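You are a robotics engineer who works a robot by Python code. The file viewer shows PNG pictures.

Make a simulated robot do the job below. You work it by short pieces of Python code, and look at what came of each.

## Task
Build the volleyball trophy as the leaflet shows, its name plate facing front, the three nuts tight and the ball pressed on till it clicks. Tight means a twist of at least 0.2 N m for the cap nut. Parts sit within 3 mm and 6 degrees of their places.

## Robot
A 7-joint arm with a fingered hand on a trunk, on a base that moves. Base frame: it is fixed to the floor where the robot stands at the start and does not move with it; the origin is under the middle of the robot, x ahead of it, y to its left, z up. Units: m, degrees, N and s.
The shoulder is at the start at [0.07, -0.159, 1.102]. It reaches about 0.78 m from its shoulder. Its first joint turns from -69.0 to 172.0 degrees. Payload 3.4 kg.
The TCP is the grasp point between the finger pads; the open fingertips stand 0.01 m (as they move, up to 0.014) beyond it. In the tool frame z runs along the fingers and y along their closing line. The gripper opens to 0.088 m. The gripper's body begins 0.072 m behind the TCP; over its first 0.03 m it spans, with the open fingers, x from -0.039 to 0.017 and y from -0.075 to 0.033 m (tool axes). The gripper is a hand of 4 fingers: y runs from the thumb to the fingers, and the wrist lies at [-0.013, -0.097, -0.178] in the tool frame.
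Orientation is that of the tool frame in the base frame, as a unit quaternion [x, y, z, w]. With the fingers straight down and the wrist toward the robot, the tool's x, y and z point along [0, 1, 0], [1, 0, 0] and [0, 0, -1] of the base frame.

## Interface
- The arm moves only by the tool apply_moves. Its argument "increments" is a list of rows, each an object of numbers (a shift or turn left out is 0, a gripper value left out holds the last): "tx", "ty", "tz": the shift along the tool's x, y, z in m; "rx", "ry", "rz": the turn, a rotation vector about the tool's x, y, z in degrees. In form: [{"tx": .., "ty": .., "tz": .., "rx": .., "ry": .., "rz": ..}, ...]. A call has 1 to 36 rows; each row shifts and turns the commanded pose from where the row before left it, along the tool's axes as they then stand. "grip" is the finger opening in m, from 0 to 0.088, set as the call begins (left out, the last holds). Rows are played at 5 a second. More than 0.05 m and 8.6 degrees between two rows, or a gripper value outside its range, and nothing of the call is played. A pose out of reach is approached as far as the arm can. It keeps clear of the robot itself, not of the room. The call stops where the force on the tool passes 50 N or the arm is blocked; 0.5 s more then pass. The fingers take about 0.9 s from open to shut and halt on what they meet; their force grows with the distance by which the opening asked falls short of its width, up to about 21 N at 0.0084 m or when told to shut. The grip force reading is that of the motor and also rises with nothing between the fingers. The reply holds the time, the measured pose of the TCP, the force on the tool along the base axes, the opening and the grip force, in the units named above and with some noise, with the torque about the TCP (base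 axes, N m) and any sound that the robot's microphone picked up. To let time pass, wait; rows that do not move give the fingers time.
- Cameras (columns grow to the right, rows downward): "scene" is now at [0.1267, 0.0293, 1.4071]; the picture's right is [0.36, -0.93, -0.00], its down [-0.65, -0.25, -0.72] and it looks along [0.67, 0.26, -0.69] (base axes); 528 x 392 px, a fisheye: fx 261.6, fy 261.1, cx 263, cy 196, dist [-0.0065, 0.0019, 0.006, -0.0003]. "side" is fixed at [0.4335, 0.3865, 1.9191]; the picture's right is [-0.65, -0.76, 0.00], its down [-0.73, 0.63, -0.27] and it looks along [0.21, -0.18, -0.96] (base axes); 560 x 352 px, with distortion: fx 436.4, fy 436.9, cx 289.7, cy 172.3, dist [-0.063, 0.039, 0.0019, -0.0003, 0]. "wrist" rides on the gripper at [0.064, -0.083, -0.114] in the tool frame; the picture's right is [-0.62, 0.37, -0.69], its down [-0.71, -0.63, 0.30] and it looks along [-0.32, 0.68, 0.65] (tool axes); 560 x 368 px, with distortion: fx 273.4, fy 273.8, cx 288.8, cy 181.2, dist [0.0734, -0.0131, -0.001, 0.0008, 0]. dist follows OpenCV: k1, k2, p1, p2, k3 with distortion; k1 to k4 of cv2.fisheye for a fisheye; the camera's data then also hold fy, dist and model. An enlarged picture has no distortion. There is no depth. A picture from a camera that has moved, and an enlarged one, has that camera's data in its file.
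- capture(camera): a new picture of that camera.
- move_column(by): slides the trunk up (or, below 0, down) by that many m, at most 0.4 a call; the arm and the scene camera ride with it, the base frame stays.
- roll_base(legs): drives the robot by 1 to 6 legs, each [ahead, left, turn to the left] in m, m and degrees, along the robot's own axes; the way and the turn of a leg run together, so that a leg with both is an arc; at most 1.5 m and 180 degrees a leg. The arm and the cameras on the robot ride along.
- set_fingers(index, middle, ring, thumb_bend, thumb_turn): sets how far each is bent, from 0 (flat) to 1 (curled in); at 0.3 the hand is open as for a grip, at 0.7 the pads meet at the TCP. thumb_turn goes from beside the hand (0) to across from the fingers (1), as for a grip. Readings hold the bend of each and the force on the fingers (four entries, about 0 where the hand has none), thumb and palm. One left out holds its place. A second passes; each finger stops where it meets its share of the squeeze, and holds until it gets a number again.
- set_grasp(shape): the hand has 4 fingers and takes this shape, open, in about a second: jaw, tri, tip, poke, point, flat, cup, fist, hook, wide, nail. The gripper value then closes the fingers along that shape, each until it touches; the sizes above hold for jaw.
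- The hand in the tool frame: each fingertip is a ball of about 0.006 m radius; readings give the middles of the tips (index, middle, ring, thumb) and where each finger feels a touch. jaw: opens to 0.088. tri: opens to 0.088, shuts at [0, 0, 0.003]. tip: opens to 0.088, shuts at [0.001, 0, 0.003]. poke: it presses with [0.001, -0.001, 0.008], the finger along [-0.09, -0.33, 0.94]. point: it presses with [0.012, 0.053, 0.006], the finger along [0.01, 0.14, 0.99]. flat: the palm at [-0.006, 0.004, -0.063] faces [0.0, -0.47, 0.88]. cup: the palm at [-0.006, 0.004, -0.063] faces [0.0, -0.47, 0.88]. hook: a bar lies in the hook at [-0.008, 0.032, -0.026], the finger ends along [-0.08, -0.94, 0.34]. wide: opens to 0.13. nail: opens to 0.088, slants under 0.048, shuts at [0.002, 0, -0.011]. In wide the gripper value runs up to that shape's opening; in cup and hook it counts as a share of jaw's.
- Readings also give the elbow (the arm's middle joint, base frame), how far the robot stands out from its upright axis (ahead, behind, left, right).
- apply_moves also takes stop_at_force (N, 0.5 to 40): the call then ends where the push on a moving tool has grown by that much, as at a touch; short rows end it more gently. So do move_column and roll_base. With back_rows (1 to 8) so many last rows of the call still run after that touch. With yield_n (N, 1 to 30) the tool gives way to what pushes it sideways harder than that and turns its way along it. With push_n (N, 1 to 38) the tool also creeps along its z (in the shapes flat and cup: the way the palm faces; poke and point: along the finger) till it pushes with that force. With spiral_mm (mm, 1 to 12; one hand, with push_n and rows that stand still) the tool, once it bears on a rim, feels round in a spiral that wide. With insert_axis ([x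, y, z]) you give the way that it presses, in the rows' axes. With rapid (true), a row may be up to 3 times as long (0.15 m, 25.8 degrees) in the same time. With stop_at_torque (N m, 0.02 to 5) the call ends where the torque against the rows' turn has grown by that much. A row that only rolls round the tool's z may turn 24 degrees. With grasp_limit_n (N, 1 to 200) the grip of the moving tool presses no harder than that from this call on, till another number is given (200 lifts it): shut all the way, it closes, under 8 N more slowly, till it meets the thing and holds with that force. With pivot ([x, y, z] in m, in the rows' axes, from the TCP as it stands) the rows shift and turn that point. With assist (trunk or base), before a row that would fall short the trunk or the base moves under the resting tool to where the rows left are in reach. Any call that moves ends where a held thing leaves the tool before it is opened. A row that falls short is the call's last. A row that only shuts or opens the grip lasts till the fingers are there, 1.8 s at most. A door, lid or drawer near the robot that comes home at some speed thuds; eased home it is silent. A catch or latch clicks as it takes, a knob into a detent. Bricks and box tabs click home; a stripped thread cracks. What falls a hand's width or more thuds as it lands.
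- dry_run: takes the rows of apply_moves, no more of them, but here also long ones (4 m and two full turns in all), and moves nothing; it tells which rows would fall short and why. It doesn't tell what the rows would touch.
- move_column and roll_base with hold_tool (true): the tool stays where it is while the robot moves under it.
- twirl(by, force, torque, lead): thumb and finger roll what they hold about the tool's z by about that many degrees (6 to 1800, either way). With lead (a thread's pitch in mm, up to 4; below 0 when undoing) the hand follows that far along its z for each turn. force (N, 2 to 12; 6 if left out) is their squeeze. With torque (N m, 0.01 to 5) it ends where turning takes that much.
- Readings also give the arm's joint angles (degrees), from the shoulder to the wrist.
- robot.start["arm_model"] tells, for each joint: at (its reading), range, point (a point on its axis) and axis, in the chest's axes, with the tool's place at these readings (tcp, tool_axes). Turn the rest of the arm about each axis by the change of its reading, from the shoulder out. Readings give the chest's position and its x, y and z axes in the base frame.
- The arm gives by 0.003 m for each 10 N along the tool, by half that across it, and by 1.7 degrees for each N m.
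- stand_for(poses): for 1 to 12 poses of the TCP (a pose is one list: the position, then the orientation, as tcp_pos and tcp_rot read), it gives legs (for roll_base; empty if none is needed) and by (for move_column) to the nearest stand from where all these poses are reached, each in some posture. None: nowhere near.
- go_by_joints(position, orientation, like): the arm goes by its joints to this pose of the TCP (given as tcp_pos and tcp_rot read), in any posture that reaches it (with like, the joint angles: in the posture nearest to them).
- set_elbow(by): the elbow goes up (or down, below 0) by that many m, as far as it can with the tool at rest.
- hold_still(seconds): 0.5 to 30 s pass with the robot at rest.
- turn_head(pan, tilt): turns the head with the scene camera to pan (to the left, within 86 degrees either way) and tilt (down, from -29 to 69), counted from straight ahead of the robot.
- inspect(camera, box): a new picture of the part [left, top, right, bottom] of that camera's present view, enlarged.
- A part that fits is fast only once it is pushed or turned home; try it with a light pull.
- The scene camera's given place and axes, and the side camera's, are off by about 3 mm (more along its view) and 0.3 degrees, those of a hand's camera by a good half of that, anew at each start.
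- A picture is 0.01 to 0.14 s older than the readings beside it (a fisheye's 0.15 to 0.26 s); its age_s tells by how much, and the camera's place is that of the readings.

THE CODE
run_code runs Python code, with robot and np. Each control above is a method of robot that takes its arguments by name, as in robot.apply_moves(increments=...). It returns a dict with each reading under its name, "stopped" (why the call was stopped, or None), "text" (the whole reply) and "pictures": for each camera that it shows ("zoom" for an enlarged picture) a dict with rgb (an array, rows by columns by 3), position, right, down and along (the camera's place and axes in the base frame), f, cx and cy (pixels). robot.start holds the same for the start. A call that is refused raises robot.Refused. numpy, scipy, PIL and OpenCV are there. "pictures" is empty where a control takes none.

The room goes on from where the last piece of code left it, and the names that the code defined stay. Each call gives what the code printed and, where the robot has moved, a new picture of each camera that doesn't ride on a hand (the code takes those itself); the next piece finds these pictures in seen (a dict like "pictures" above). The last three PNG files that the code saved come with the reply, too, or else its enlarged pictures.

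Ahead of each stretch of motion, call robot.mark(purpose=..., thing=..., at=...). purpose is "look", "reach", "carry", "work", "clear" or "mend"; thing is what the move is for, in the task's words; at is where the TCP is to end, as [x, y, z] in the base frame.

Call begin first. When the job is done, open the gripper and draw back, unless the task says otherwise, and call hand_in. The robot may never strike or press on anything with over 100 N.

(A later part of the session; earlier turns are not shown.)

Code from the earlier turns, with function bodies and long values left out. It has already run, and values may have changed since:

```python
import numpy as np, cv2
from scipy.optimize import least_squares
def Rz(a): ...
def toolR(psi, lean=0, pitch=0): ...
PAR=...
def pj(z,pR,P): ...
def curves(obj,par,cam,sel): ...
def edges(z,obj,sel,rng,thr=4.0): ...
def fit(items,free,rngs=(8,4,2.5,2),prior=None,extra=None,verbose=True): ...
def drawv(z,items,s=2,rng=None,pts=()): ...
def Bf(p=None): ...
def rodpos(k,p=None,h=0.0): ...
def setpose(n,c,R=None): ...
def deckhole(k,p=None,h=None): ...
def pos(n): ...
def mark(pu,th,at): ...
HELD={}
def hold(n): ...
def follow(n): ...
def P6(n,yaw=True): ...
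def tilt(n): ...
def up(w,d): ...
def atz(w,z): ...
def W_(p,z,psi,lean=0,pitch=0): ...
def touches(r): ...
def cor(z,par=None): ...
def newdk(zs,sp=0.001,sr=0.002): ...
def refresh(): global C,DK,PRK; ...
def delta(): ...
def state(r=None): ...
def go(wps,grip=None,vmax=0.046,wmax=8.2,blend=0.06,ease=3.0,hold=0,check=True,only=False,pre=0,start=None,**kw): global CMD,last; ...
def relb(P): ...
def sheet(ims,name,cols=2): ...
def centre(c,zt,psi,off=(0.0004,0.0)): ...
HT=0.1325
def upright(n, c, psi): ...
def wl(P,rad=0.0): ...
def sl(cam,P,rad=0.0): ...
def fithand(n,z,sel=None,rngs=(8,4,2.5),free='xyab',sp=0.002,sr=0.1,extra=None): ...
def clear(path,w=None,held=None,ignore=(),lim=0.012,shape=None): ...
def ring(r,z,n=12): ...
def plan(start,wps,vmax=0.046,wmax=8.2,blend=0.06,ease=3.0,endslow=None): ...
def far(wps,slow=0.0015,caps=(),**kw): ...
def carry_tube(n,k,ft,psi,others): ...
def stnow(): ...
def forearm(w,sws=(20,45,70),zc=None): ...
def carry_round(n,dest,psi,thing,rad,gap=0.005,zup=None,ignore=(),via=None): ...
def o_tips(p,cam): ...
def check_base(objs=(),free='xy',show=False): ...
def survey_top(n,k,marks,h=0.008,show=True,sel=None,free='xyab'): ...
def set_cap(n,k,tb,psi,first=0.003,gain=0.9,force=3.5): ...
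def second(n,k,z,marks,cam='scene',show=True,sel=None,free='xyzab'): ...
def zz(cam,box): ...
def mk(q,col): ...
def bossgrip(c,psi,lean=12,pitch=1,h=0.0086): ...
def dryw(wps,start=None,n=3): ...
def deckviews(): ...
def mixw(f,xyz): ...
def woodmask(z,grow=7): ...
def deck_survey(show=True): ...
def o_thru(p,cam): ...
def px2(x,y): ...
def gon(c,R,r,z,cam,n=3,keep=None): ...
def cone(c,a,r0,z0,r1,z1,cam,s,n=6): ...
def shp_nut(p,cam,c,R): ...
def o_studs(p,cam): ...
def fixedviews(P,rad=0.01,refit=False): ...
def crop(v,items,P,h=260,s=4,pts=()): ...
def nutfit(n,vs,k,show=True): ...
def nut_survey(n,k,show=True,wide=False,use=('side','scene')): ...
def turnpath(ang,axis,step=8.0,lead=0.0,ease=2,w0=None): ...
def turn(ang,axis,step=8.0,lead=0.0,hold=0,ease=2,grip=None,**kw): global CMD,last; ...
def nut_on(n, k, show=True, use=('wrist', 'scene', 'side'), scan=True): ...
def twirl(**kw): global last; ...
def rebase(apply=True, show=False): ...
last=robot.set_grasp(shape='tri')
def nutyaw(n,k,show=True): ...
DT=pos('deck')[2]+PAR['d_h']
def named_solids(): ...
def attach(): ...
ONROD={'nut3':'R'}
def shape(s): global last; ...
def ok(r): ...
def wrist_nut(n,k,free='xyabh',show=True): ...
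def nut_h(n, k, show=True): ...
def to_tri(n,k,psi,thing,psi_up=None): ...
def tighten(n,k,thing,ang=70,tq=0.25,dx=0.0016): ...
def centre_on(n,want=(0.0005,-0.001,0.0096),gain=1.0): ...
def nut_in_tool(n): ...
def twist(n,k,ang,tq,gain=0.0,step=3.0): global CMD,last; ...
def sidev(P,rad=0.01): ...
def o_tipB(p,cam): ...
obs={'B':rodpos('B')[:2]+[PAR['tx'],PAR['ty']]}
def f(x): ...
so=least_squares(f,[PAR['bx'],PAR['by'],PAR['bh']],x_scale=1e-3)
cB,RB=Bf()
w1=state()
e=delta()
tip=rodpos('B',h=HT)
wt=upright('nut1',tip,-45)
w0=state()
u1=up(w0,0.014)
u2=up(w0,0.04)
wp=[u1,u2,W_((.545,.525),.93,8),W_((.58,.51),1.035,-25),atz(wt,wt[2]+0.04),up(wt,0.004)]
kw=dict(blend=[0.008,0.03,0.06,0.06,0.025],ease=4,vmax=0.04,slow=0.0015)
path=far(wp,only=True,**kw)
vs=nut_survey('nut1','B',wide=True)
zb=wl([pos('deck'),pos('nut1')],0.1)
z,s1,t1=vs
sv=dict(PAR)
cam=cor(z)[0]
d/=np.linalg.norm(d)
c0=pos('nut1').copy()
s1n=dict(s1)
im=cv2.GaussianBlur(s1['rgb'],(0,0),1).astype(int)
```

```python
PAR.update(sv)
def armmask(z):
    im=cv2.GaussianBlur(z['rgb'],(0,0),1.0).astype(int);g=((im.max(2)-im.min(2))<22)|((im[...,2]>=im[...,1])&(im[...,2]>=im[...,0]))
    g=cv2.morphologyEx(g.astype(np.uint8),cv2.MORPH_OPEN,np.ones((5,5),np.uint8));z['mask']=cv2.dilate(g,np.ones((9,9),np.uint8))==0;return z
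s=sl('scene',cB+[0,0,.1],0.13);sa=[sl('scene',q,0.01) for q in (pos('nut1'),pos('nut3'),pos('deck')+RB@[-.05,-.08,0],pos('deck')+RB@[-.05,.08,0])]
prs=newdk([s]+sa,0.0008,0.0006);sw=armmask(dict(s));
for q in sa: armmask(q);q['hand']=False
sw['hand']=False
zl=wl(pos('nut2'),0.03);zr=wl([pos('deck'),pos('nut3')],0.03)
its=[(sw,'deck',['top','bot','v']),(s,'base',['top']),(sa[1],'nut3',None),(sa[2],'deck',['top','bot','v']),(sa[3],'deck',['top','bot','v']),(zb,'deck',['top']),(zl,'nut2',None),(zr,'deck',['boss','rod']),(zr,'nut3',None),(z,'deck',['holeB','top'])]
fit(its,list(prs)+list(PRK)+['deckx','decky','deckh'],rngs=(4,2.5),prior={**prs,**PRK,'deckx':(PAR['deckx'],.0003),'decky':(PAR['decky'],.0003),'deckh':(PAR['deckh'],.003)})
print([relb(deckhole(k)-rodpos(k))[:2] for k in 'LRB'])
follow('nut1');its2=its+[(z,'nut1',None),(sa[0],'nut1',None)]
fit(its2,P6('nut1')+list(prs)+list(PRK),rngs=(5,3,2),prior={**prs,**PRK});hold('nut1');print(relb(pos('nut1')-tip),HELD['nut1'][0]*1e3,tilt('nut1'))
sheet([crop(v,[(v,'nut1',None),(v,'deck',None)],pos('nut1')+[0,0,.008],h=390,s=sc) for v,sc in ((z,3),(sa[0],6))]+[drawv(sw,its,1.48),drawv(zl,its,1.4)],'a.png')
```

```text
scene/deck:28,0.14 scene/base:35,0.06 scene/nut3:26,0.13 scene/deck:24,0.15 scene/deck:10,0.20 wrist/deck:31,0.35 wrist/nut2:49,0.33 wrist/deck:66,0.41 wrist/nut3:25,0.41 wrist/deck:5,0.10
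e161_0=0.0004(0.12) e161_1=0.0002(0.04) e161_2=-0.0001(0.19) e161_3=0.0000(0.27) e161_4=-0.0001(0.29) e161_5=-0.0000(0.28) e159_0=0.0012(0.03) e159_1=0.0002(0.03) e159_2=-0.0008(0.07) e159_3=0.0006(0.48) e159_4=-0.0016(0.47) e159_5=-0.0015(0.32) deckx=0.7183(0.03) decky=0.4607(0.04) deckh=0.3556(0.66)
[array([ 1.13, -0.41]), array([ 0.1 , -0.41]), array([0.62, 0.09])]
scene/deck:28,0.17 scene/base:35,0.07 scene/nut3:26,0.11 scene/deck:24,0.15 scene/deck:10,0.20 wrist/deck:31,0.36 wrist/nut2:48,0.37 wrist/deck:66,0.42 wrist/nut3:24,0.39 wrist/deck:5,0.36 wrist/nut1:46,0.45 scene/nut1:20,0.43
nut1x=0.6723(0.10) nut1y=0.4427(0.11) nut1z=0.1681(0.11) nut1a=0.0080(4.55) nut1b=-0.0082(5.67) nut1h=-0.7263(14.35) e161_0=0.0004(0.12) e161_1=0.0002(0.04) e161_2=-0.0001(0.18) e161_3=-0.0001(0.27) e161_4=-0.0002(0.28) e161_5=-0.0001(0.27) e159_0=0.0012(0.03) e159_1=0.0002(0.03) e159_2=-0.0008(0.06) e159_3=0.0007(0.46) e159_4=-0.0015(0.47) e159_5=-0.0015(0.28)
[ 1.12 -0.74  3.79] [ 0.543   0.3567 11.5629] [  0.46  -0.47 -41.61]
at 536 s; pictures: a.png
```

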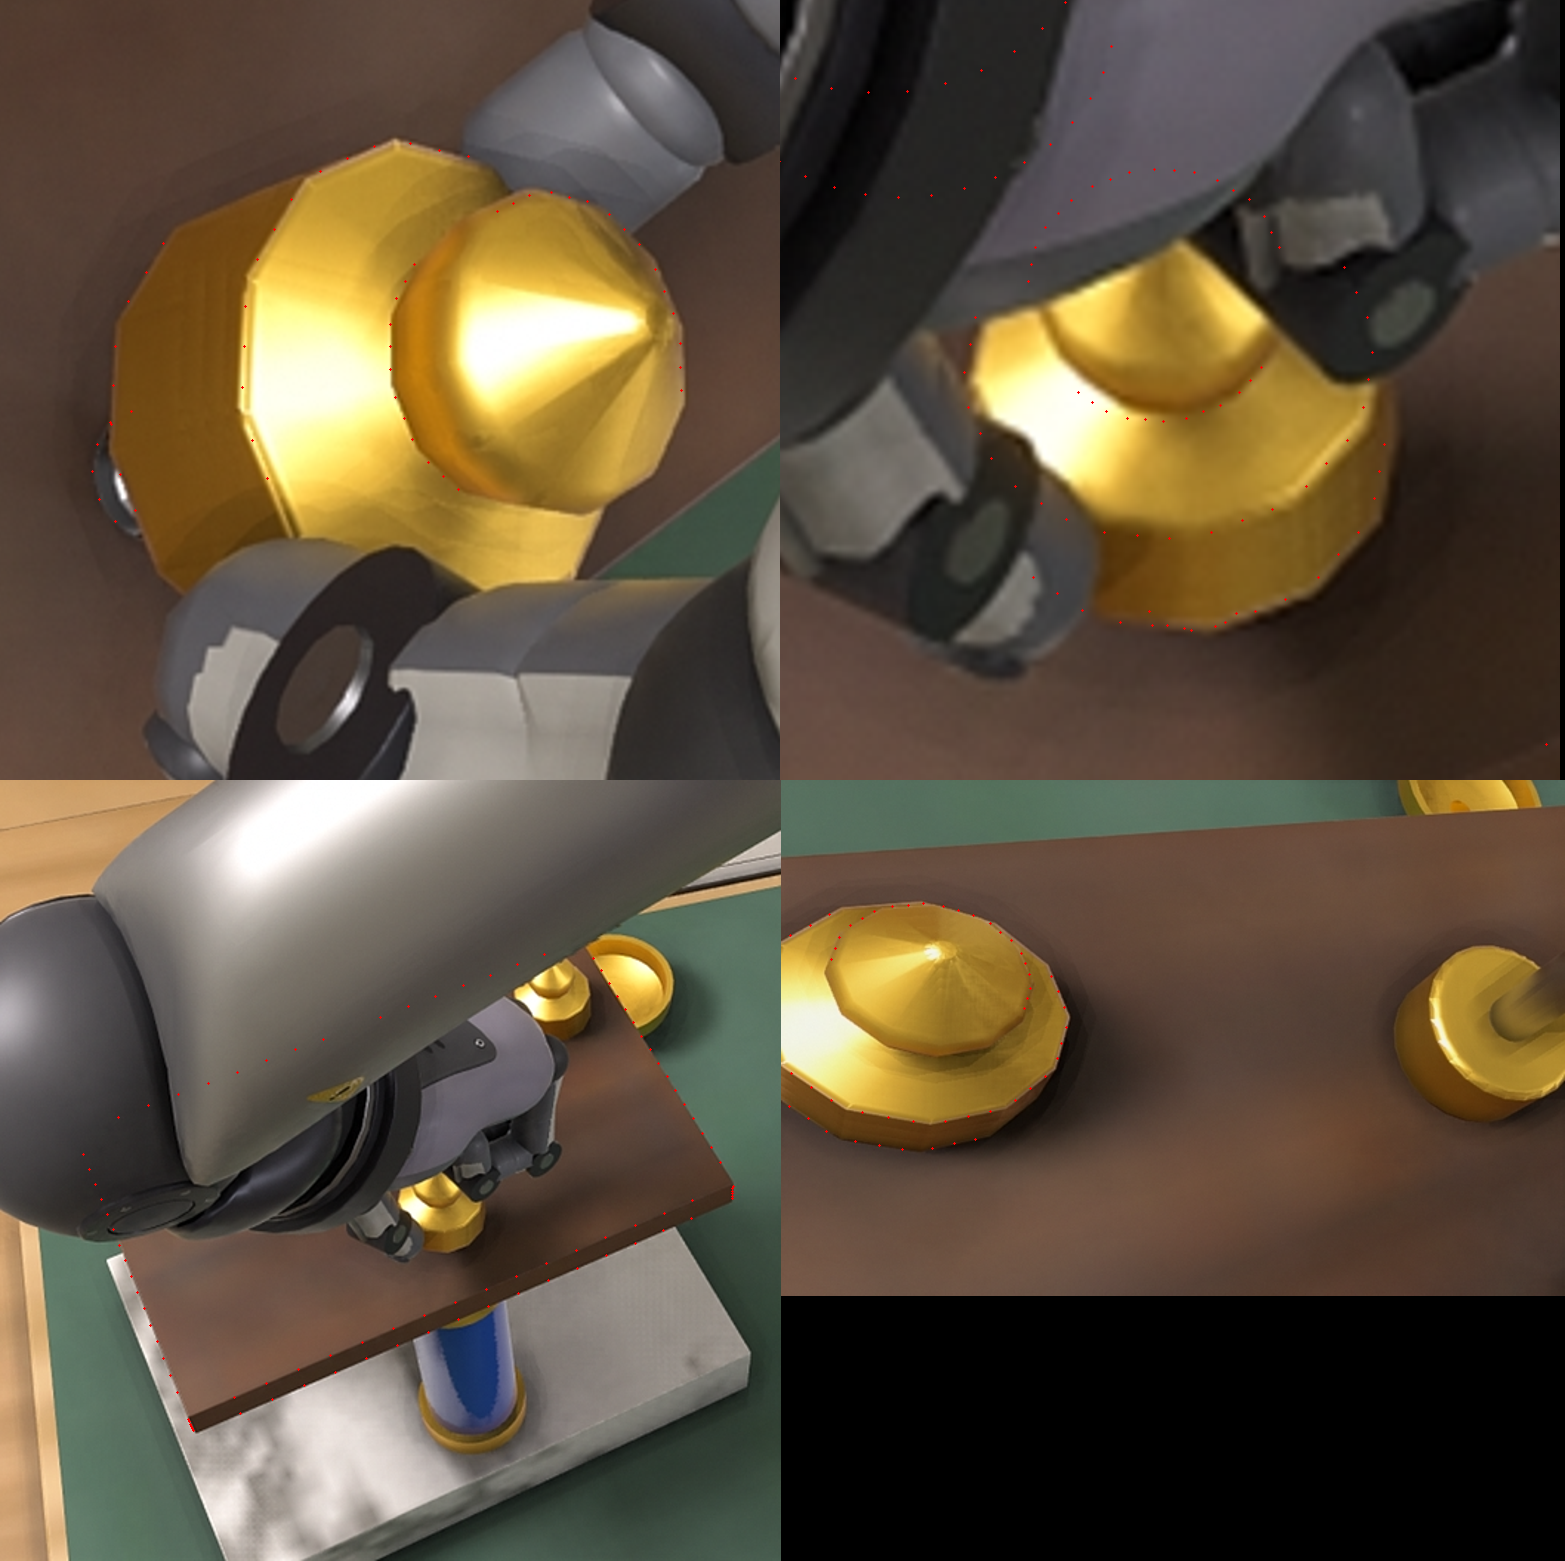

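```python
w0=state();w1=w0.copy();w1[:3]+=RB@[-0.00105,0.00065,-0.0016]
r=go([w1,up(w1,-0.0105)],grip=0,vmax=0.0013,ease=0,blend=0.0002,stop_at_force=2.5,hold=2,check=False)
print(last['fingertips'],touches(last),last['finger forces'])
wrist_nut('nut1','B')
```

```text
12 rows t=538.0 cmd [0.6694 0.4426 0.9856] [-45.   -0.1   0.9] F [0.3, -1.4, 2.5] T [0.01, -0.01, -0.04] w 0.0193 gf 4.6 q [126, 12, 49, 116, 90, 78, -33] ["stopped in row 9: the force on the tool changed by as much as was asked; the commanded pose now lies on the row's line, as far along as the tool got"]
[[0.0007, 0.0137, 0.0028], [-0.0075, -0.003, -0.0471], [-0.0211, -0.0034, -0.0532], [0.0008, -0.0132, 0.0017]] [[0.0011, 0.0122, 0.0075], None, None, [0.0005, -0.01, 0.0043]] [2.9, 0.0, 0.0, 0.0, 2.3, 0.1]
   true-cmd mm [ 0.85 -0.11  0.46] deg [ 0.03 -0.05 -0.02]
   nut1 moved mm [0.46 2.03 0.  ] tilt [  4.24  -0.15 -40.35] in tool mm [ 2.3  -0.75 11.58] pts 19 res 0.62
   nut - rod tip [ 0.82  1.56 -1.99] above deck 9.14
at 538 s; pictures: scene, side, a.png
```

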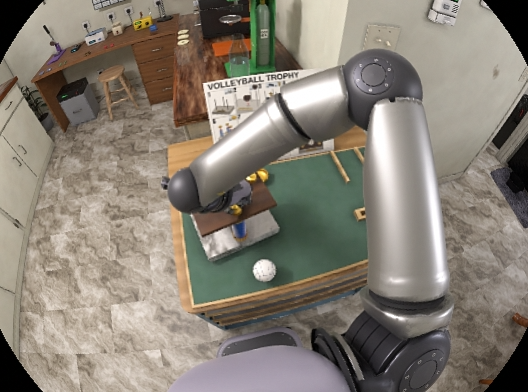

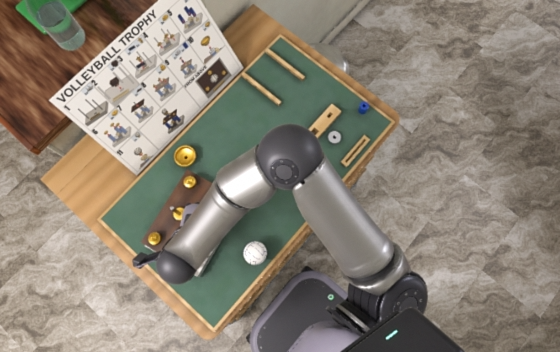

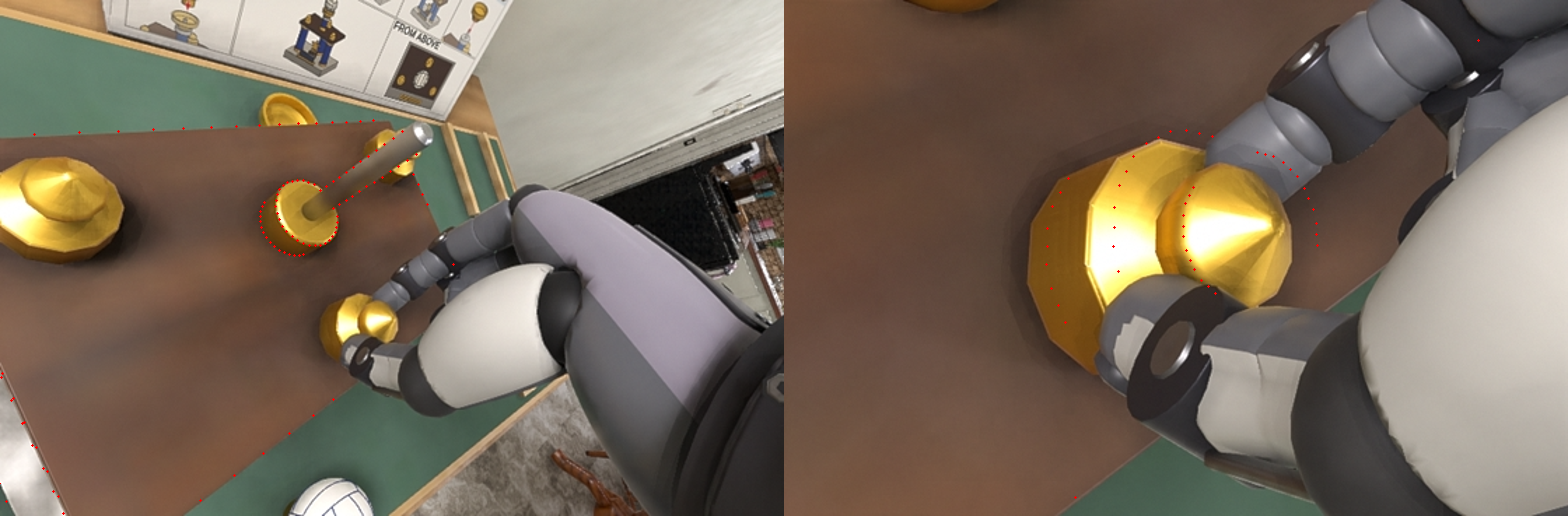

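```python
setpose('nut1',np.r_[rodpos('B')[:2],DT+0.005],np.eye(3));ONROD['nut1']='B'
nut_h('nut1','B')
```

```text
true-cmd mm [ 0.85 -0.1   0.45] deg [ 0.03 -0.05 -0.02]
   nut1 off rod [0.03 0.03] above deck 3.87 yaw 18.6 in tool [ 1.07  0.13 16.55]
at 538 s; pictures: a.png
```

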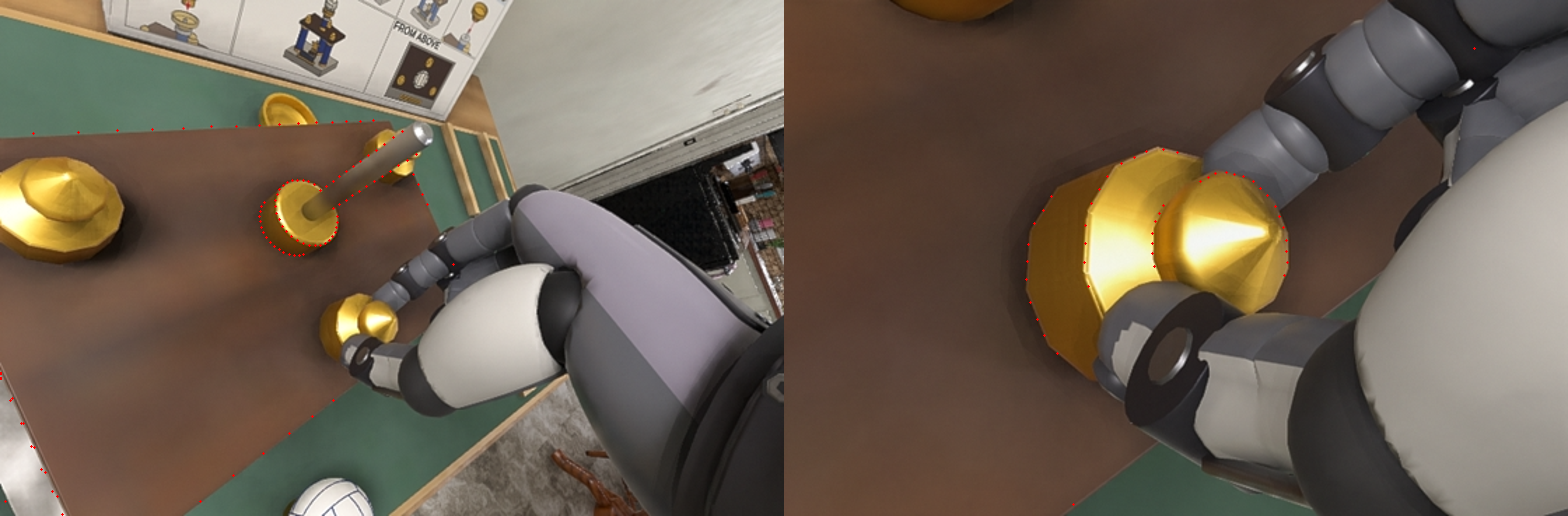

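```python
w1=centre_on('nut1',want=(0.0002,0,0.0102));w1[4:]=0
mark('work','third cap nut',up(w1,-0.004))
ok(go([w1],grip=0.033,pre=1,vmax=0.003,ease=0,hold=1,check=False))
nut_h('nut1','B',show=False)
r=twirl(by=1080,force=6,torque=0.06,lead=0.9)
nut_h('nut1','B')
```

```text
5 rows t=540.0 cmd [0.67   0.4432 0.9796] [-45.  -0.   0.] F [0.0, 0.3, 0.6] T [0.02, 0.0, -0.01] w 0.0323 gf 0.0 q [125, 11, 48, 116, 89, 78, -32] []
   true-cmd mm [0.75 1.01 0.21] deg [ 0.03 -0.03 -0.02]
   nut1 off rod [0.01 0.04] above deck 3.68 yaw 17.9 in tool [-0.61  1.03 10.81]
twirl t=593.7 cmd [0.67   0.4433 0.9766] [-45.  -0.   0.] F [-0.4, -0.3, 0.0] T [-0.01, 0.02, 0.0] w 0.0297 gf 0.0 q [125, 11, 48, 115, 89, 78, -32] ['mean force: [1.14, 0.0, -0.21]', 'fingers rolled: 1079.0', 'strokes: 26']
   took 53.7 s, cmd change [ 0.    0.03 -3.    0.   -0.   -0.  ] [[0.0046, 0.0213, 0.0033], [-0.0069, -0.0026, -0.043], [-0.0209, -0.005, -0.0485], [-0.0051, -0.0201, 0.0029]]
   true-cmd mm [ 0.83  0.95 -0.06] deg [ 0.02 -0.02 -0.02]
   nut1 off rod [0.06 0.02] above deck 0.24 yaw 9.4 in tool [-0.57  1.02 10.99]
at 594 s; pictures: scene, side, a.png
```

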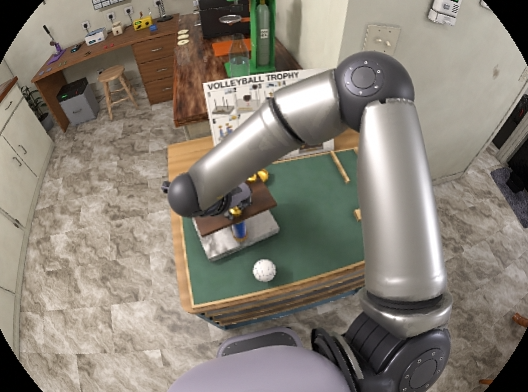

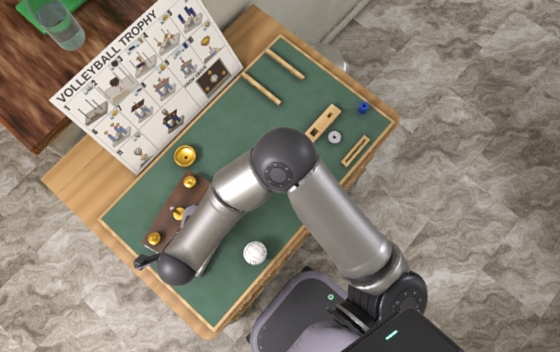

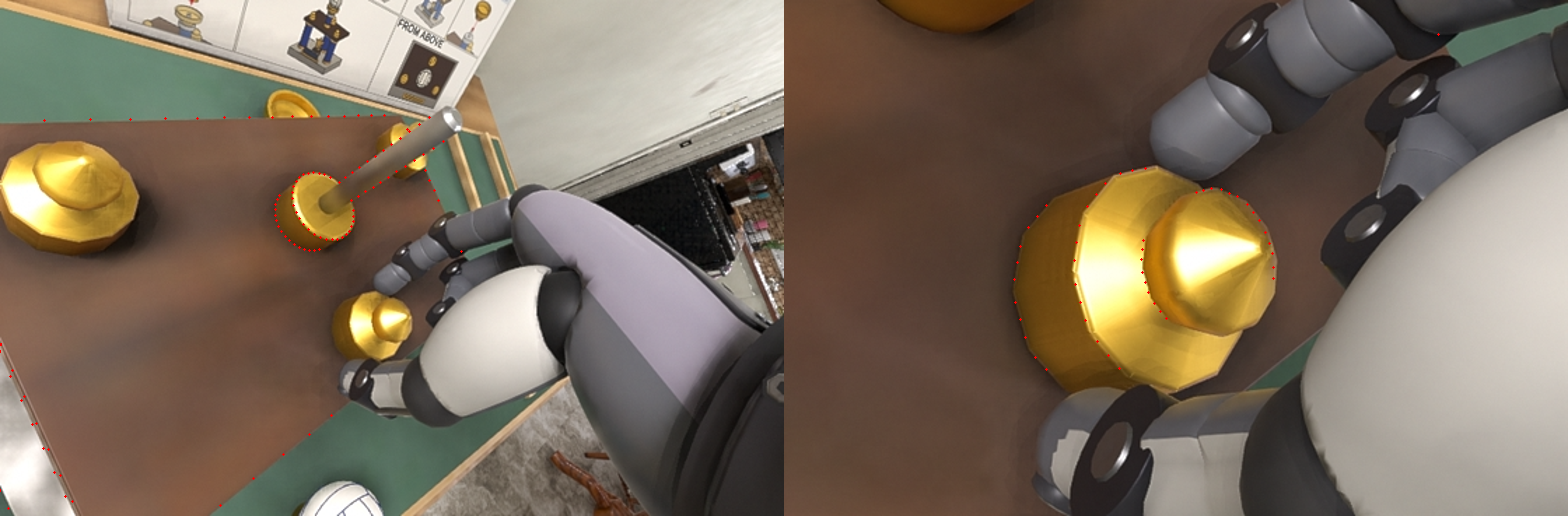

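```python
r=twirl(by=400,force=8,torque=0.12,lead=0.8)
nut_h('nut1','B')
```

```text
twirl t=621.1 cmd [0.6675 0.4498 0.9756] [-206.9    0.    -0. ] F [0.2, -0.5, -0.2] T [0.01, 0.03, -0.02] w 0.0355 gf 0.2 q [113, 24, 48, 86, 155, 71, 67] ['mean force: [1.5, 2.46, -0.44]', 'fingers rolled: 400.0', 'strokes: 8']
   took 27.4 s, cmd change [  -2.47    6.52   -1.   -161.89    0.04   -0.04] [[-0.0006, 0.0224, 0.0029], [-0.007, -0.003, -0.0401], [-0.0208, -0.0064, -0.0465], [0.0003, -0.0247, 0.0019]]
   true-cmd mm [ 1.17 -0.06 -0.08] deg [-0.    0.   -0.02]
   nut1 off rod [ 0.16 -0.  ] above deck -0.48 yaw 15.8 in tool [ 4.73 -5.3  10.55]
at 621 s; pictures: scene, side, a.png
```

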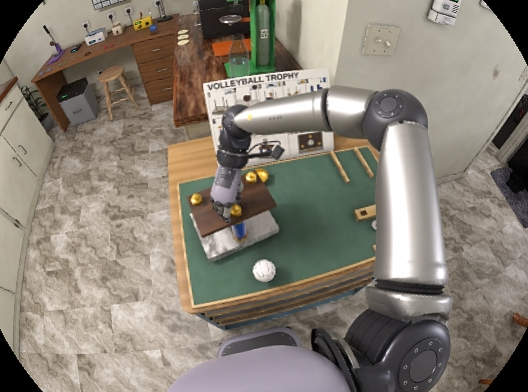

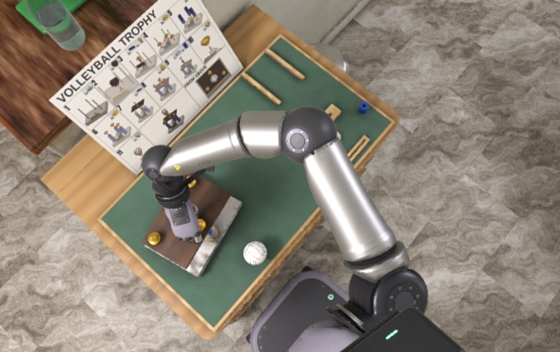

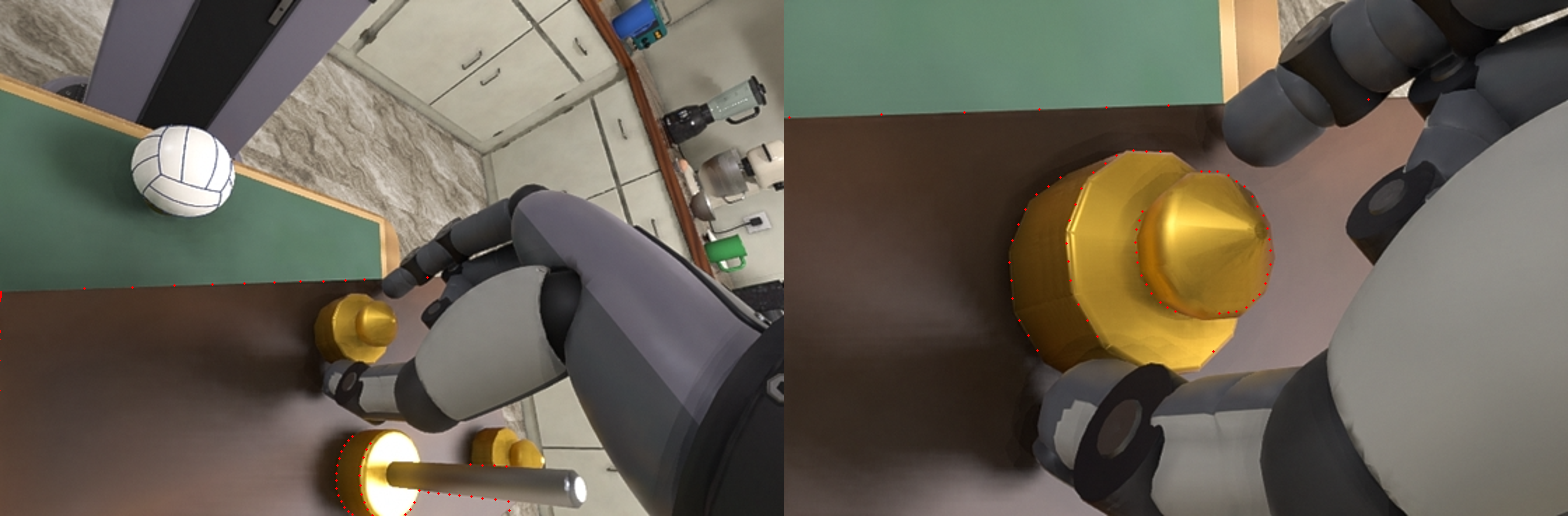

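```python
rebase(False,show=True)
n='nut1';yaw1=np.degrees(PAR['nut1h'])%30;setpose(n,np.r_[rodpos('B')[:2],DT],Rz(yaw1))
w0=state();wg=centre(pos(n),DT+0.0102,-35,off=(0.0004,-0.001))
back=RB@[-0.014,0,0]
a=up(w0,0.022);a[:2]=pos(n)[:2]+0.3*(w0[:2]-pos(n)[:2]);b=atz(w0,DT+0.05);b[:2]=pos(n)[:2]+back[:2];b[3]+=25;b[4:]=0;c=atz(wg,DT+0.05);c[:2]+=0.7*back[:2];b2=b.copy();b2[3]=-90
wp=[a,b,b2,c];kw=dict(blend=0.015,ease=2,vmax=0.016)
path=go(wp,only=True,**kw);clear(path,0.034,lim=0.03,shape='tip');clear([c,up(c,.001)],0.09,lim=0.03,shape='tri')
p2=plan(c,[up(wg,0.024),wg],blend=.012);clear(p2,0.04,lim=0.03,shape='tri')
```

```text
base moved [ 0.01 -0.02 -0.04] deck moved [-0.08 -0.09  0.01]
25 every row is in reach
   clearance: rodB-thumb 8mm@0.0, capR-thumb 11mm@0.0, tube2-thumb 21mm@0.0, nut1-thumb -2mm@0.0, deck-thumb -0mm@0.0, boss-thumb 14mm@0.0, deckrod-palm 7mm@0.0 (25 rows)
   clearance: free (1 rows)
   clearance: rodB-thumb 14mm@3.5, capR-thumb 12mm@4.0, tube2-thumb 22mm@4.0, nut1-thumb 5mm@3.5, deck-index 0mm@4.0, boss-index 13mm@4.0, deckrod-index 18mm@3.2 (4 rows)
at 621 s; pictures: scene, side, b.png
```

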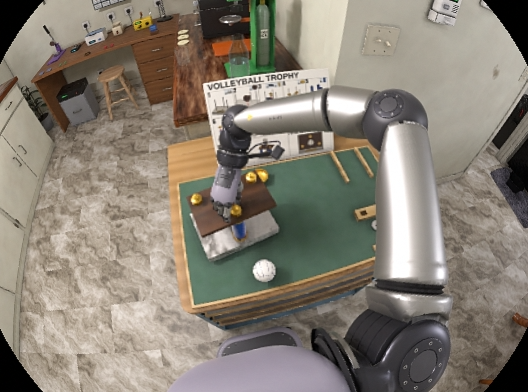

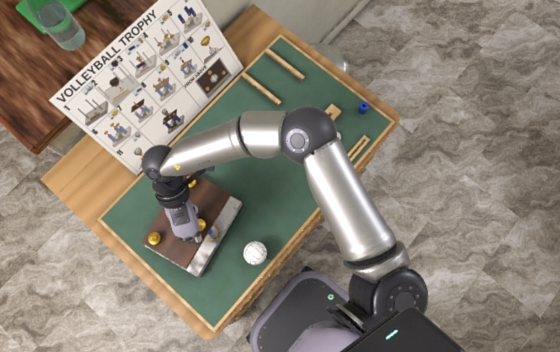

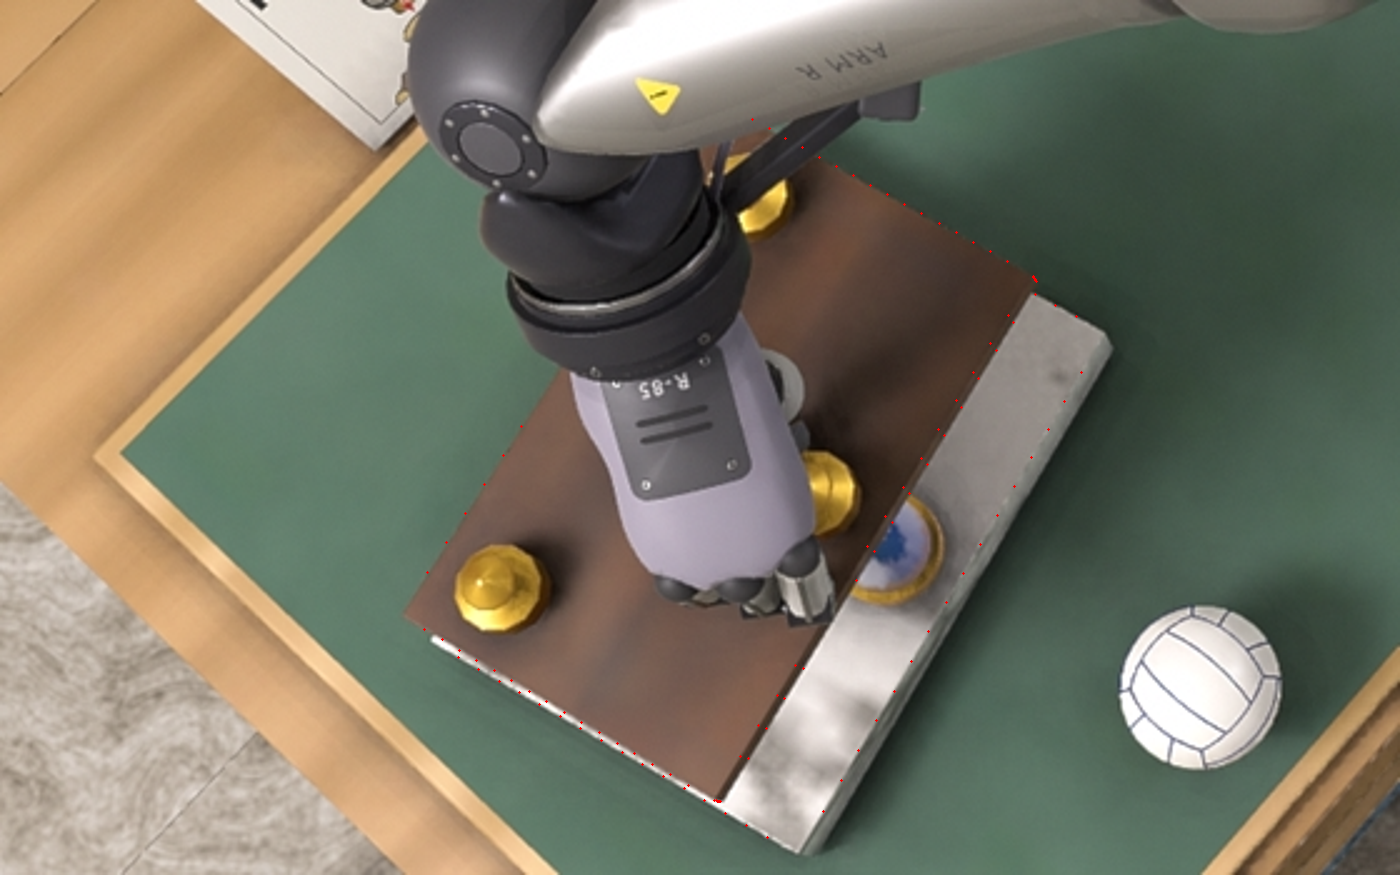

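```python
res=clear(path[3:],0.034,lim=0.03,shape='tip')
if all(v[0]>0.005 for v in res.values()):
    mark('reach','third cap nut',wg)
    ok(go(wp,**kw));shape('tri')
    ok(far([up(wg,0.024),wg],grip=0.040,slow=0.003,vmax=0.012,blend=0.012,ease=2,hold=1))
    nut_h('nut1','B')
```

```text
clearance: rodB-thumb 21mm@0.0, nut1-thumb 5mm@0.0, deck-thumb 27mm@0.0, boss-thumb 25mm@0.0, deckrod-thumb 16mm@5.2 (22 rows)
25 rows t=626.5 cmd [0.6613 0.4386 1.0156] [-35.  -0.  -0.] F [-0.8, -0.1, -0.2] T [-0.04, 0.05, -0.03] w 0.0355 gf 0.2 q [126, 20, 56, 122, 84, 84, -41] []
tri t=627.4 cmd [0.6615 0.4386 1.0156] [-35.  -0.   0.] F [0.4, 0.5, 0.2] T [-0.02, -0.02, -0.03] w 0.0817 gf 0.0 q [126, 20, 56, 122, 84, 84, -41] []
7 rows t=629.2 cmd [0.6709 0.4417 0.9766] [-35.   0.   0.] F [-0.5, 0.0, -0.1] T [0.04, 0.02, 0.01] w 0.0397 gf 0.1 q [120, 17, 52, 119, 79, 81, -38] []
   true-cmd mm [ 1.48  0.99 -0.61] deg [-0.   -0.   -0.02]
   nut1 off rod [0.1  0.05] above deck 0.20 yaw 15.0 in tool [-0.32 -1.17 10.54]
at 629 s; pictures: scene, side, a.png
```

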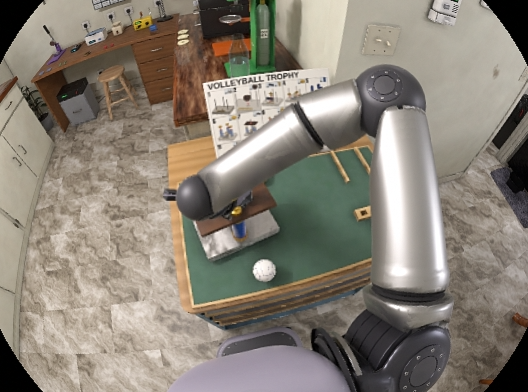

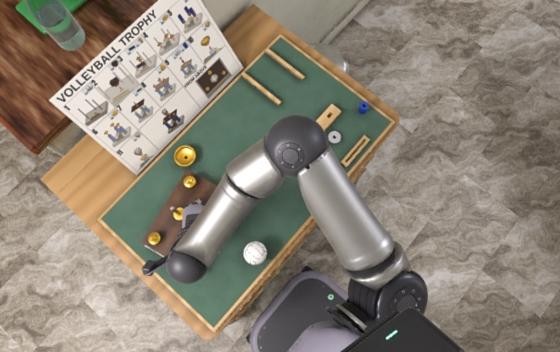

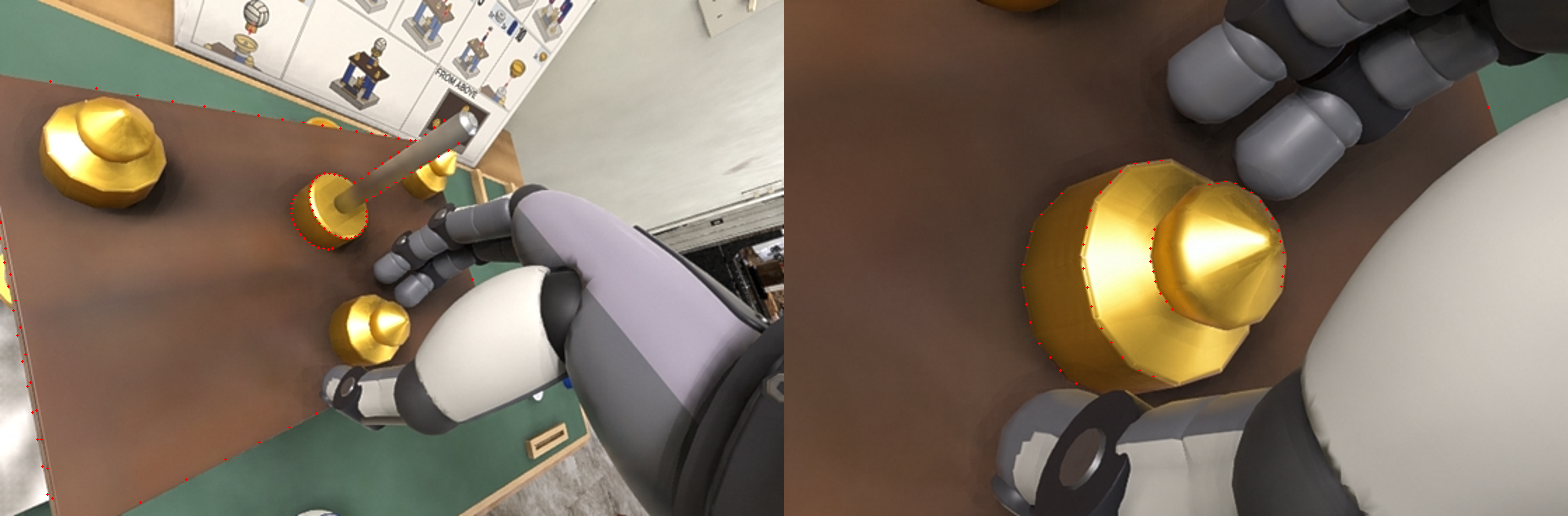

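```python
w1=centre_on('nut1',want=(0.0004,-0.001,0.0094));mark('work','third cap nut',w1)
r=go([w1],grip=0,grasp_limit_n=200,ease=0,hold=5,check=False);print(last['fingertips'],touches(last),last['finger forces'])
z,t=nut_in_tool('nut1')
z,t=twist('nut1','B',24,0.24,gain=0.5);print(touches(last))
drawv(z,[(z,'nut1',None)],2).save('a.png')
```

```text
6 rows t=630.9 cmd [0.6705 0.4415 0.9756] [-35.   0.  -0.] F [-2.5, -0.4, 0.3] T [-0.02, -0.03, -0.03] w 0.0159 gf 21.2 q [120, 17, 52, 120, 78, 81, -38] ['mean force: [-0.82, -0.24, 0.13]']
[[0.0079, 0.0141, 0.0027], [-0.0076, 0.013, 0.0026], [-0.0209, -0.0055, -0.05], [0.0, -0.0166, 0.0021]] [[0.0075, 0.0108, 0.0024], [-0.0051, 0.0098, 0.0046], None, [0.0006, -0.0142, 0.0009]] [10.1, 9.7, 0.0, 0.0, 20.2, 0.0]
   yaw 14.9 in tool [ 1.33 -0.74  8.81] true-cmd [ 0.42  0.03 -1.17]
twist t=634.3 cmd [0.6701 0.4421 0.9756] [-59.   -0.1  -0. ] F [-0.6, -0.7, -0.8] T [-0.01, -0.06, 0.21] w 0.0152 gf 21.3 q [117, 12, 54, 110, 92, 89, -24] []
   [[0.0074, 0.0141, 0.0034], [-0.0091, 0.0133, 0.0026], [-0.0212, -0.0042, -0.0546], [-0.0019, -0.0166, 0.0013]] [14.2, 8.7, 0.0, 0.0, 22.2, 0.0]
   yaw 29.7 in tool [ 0.74 -0.44  8.84] true-cmd [ 0.53  0.22 -1.21]
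[[0.0052, 0.0108, 0.0036], [-0.007, 0.0095, 0.0031], None, [0.0001, -0.0143, 0.0026]]
at 634 s; pictures: scene, side, a.png
```

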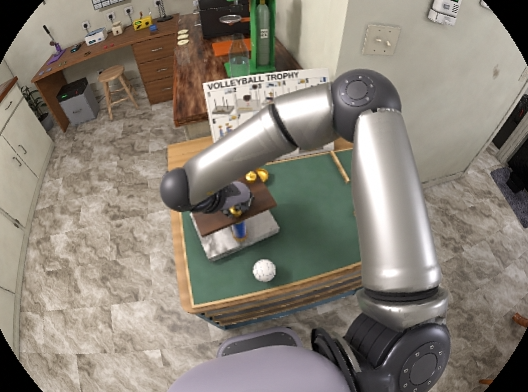

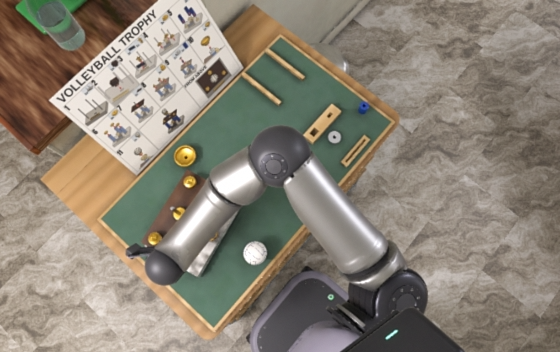

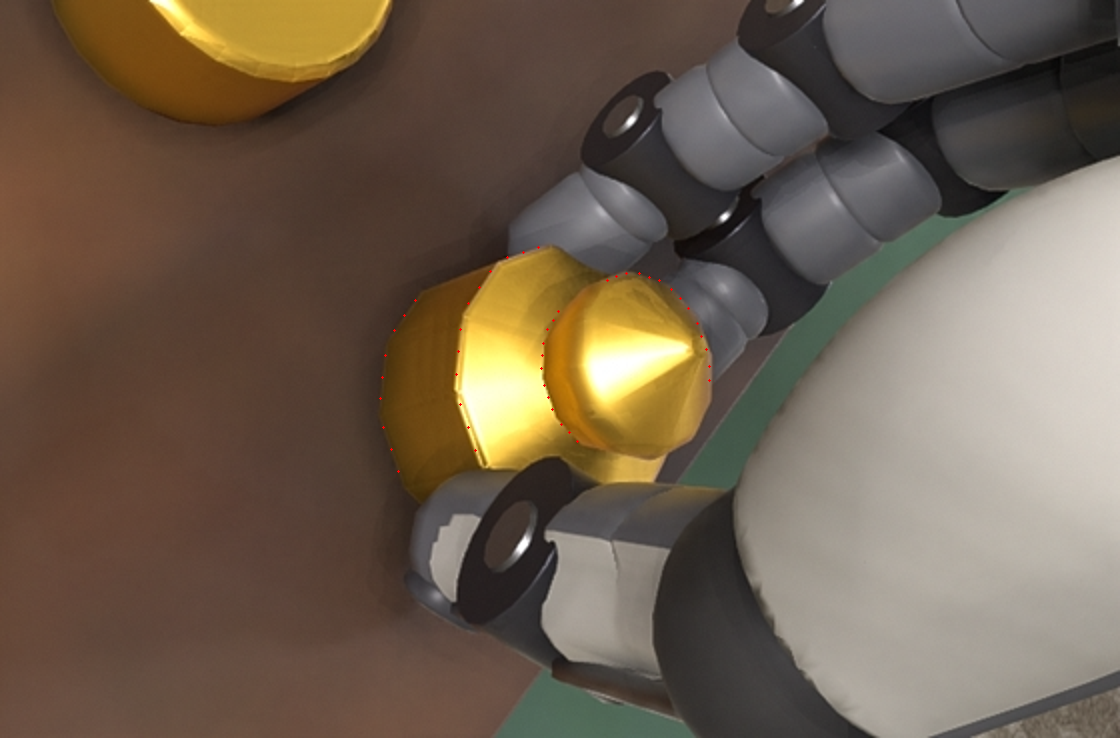

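```python
z,t=twist('nut1','B',22,0.1,gain=0.5);print(touches(last))
drawv(z,[(z,'nut1',None)],2).save('a.png')
```

```text
twist t=636.6 cmd [0.6704 0.442  0.9756] [-81.   -0.1  -0. ] F [-2.5, -0.9, 0.1] T [-0.02, 0.0, 0.26] w 0.0151 gf 20.7 q [114, 10, 55, 100, 104, 95, -12] []
   [[0.0074, 0.0141, 0.0034], [-0.0091, 0.0133, 0.0026], [-0.0212, -0.0042, -0.0546], [-0.0019, -0.0166, 0.0013]] [12.9, 9.1, 0.1, 0.0, 22.5, 0.1]
   yaw 8.8 in tool [ 0.78 -0.44  9.24] true-cmd [ 0.05  0.53 -0.8 ]
[[0.0056, 0.0112, 0.0031], [-0.0073, 0.0094, 0.0024], None, [0.0001, -0.0142, 0.0016]]
at 637 s; pictures: scene, side, a.png
```

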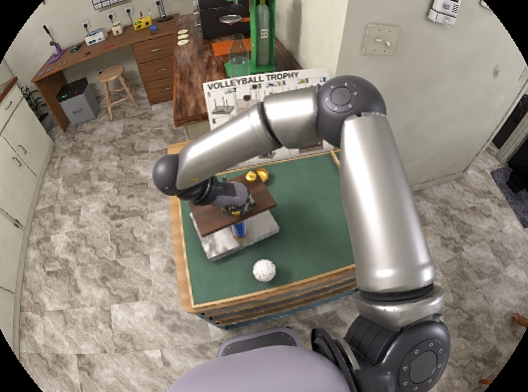

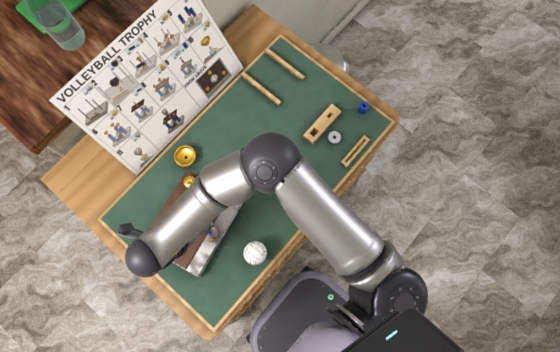

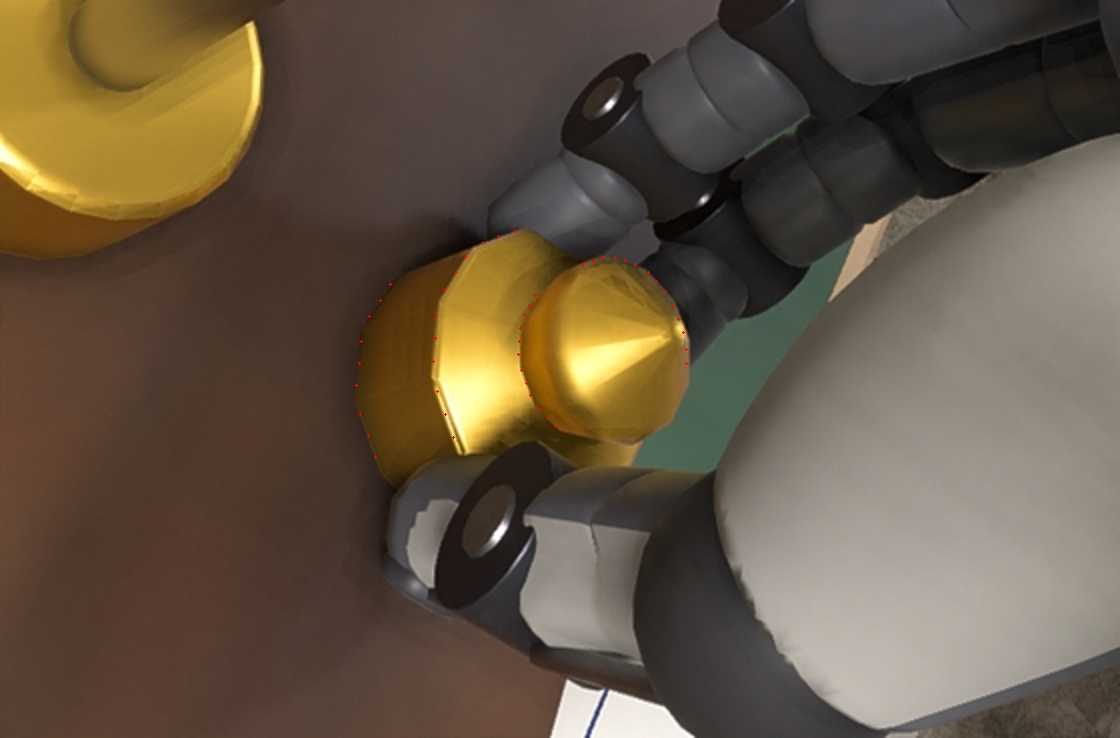

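```python
z,t=twist('nut1','B',14,0.08,gain=0.5);print(touches(last))
drawv(z,[(z,'nut1',None)],2).save('a.png')
```

```text
twist t=638.2 cmd [0.6706 0.4419 0.9764] [-95.   -0.1  -0. ] F [-3.0, 1.4, 0.6] T [-0.03, -0.03, 0.26] w 0.0151 gf 21.2 q [112, 9, 55, 94, 110, 97, -4] []
   [[0.0074, 0.0141, 0.0034], [-0.0091, 0.0133, 0.0026], [-0.0212, -0.0042, -0.0546], [-0.0018, -0.0167, 0.0016]] [12.4, 10.0, 0.1, 0.0, 22.8, 0.1]
   yaw 27.3 in tool [ 0.38 -0.32  9.52] true-cmd [ 0.08  0.94 -1.24]
[[0.0046, 0.0112, 0.0028], [-0.0071, 0.0105, 0.0031], None, [-0.0011, -0.0134, 0.0012]]
at 638 s; pictures: scene, side, a.png
```

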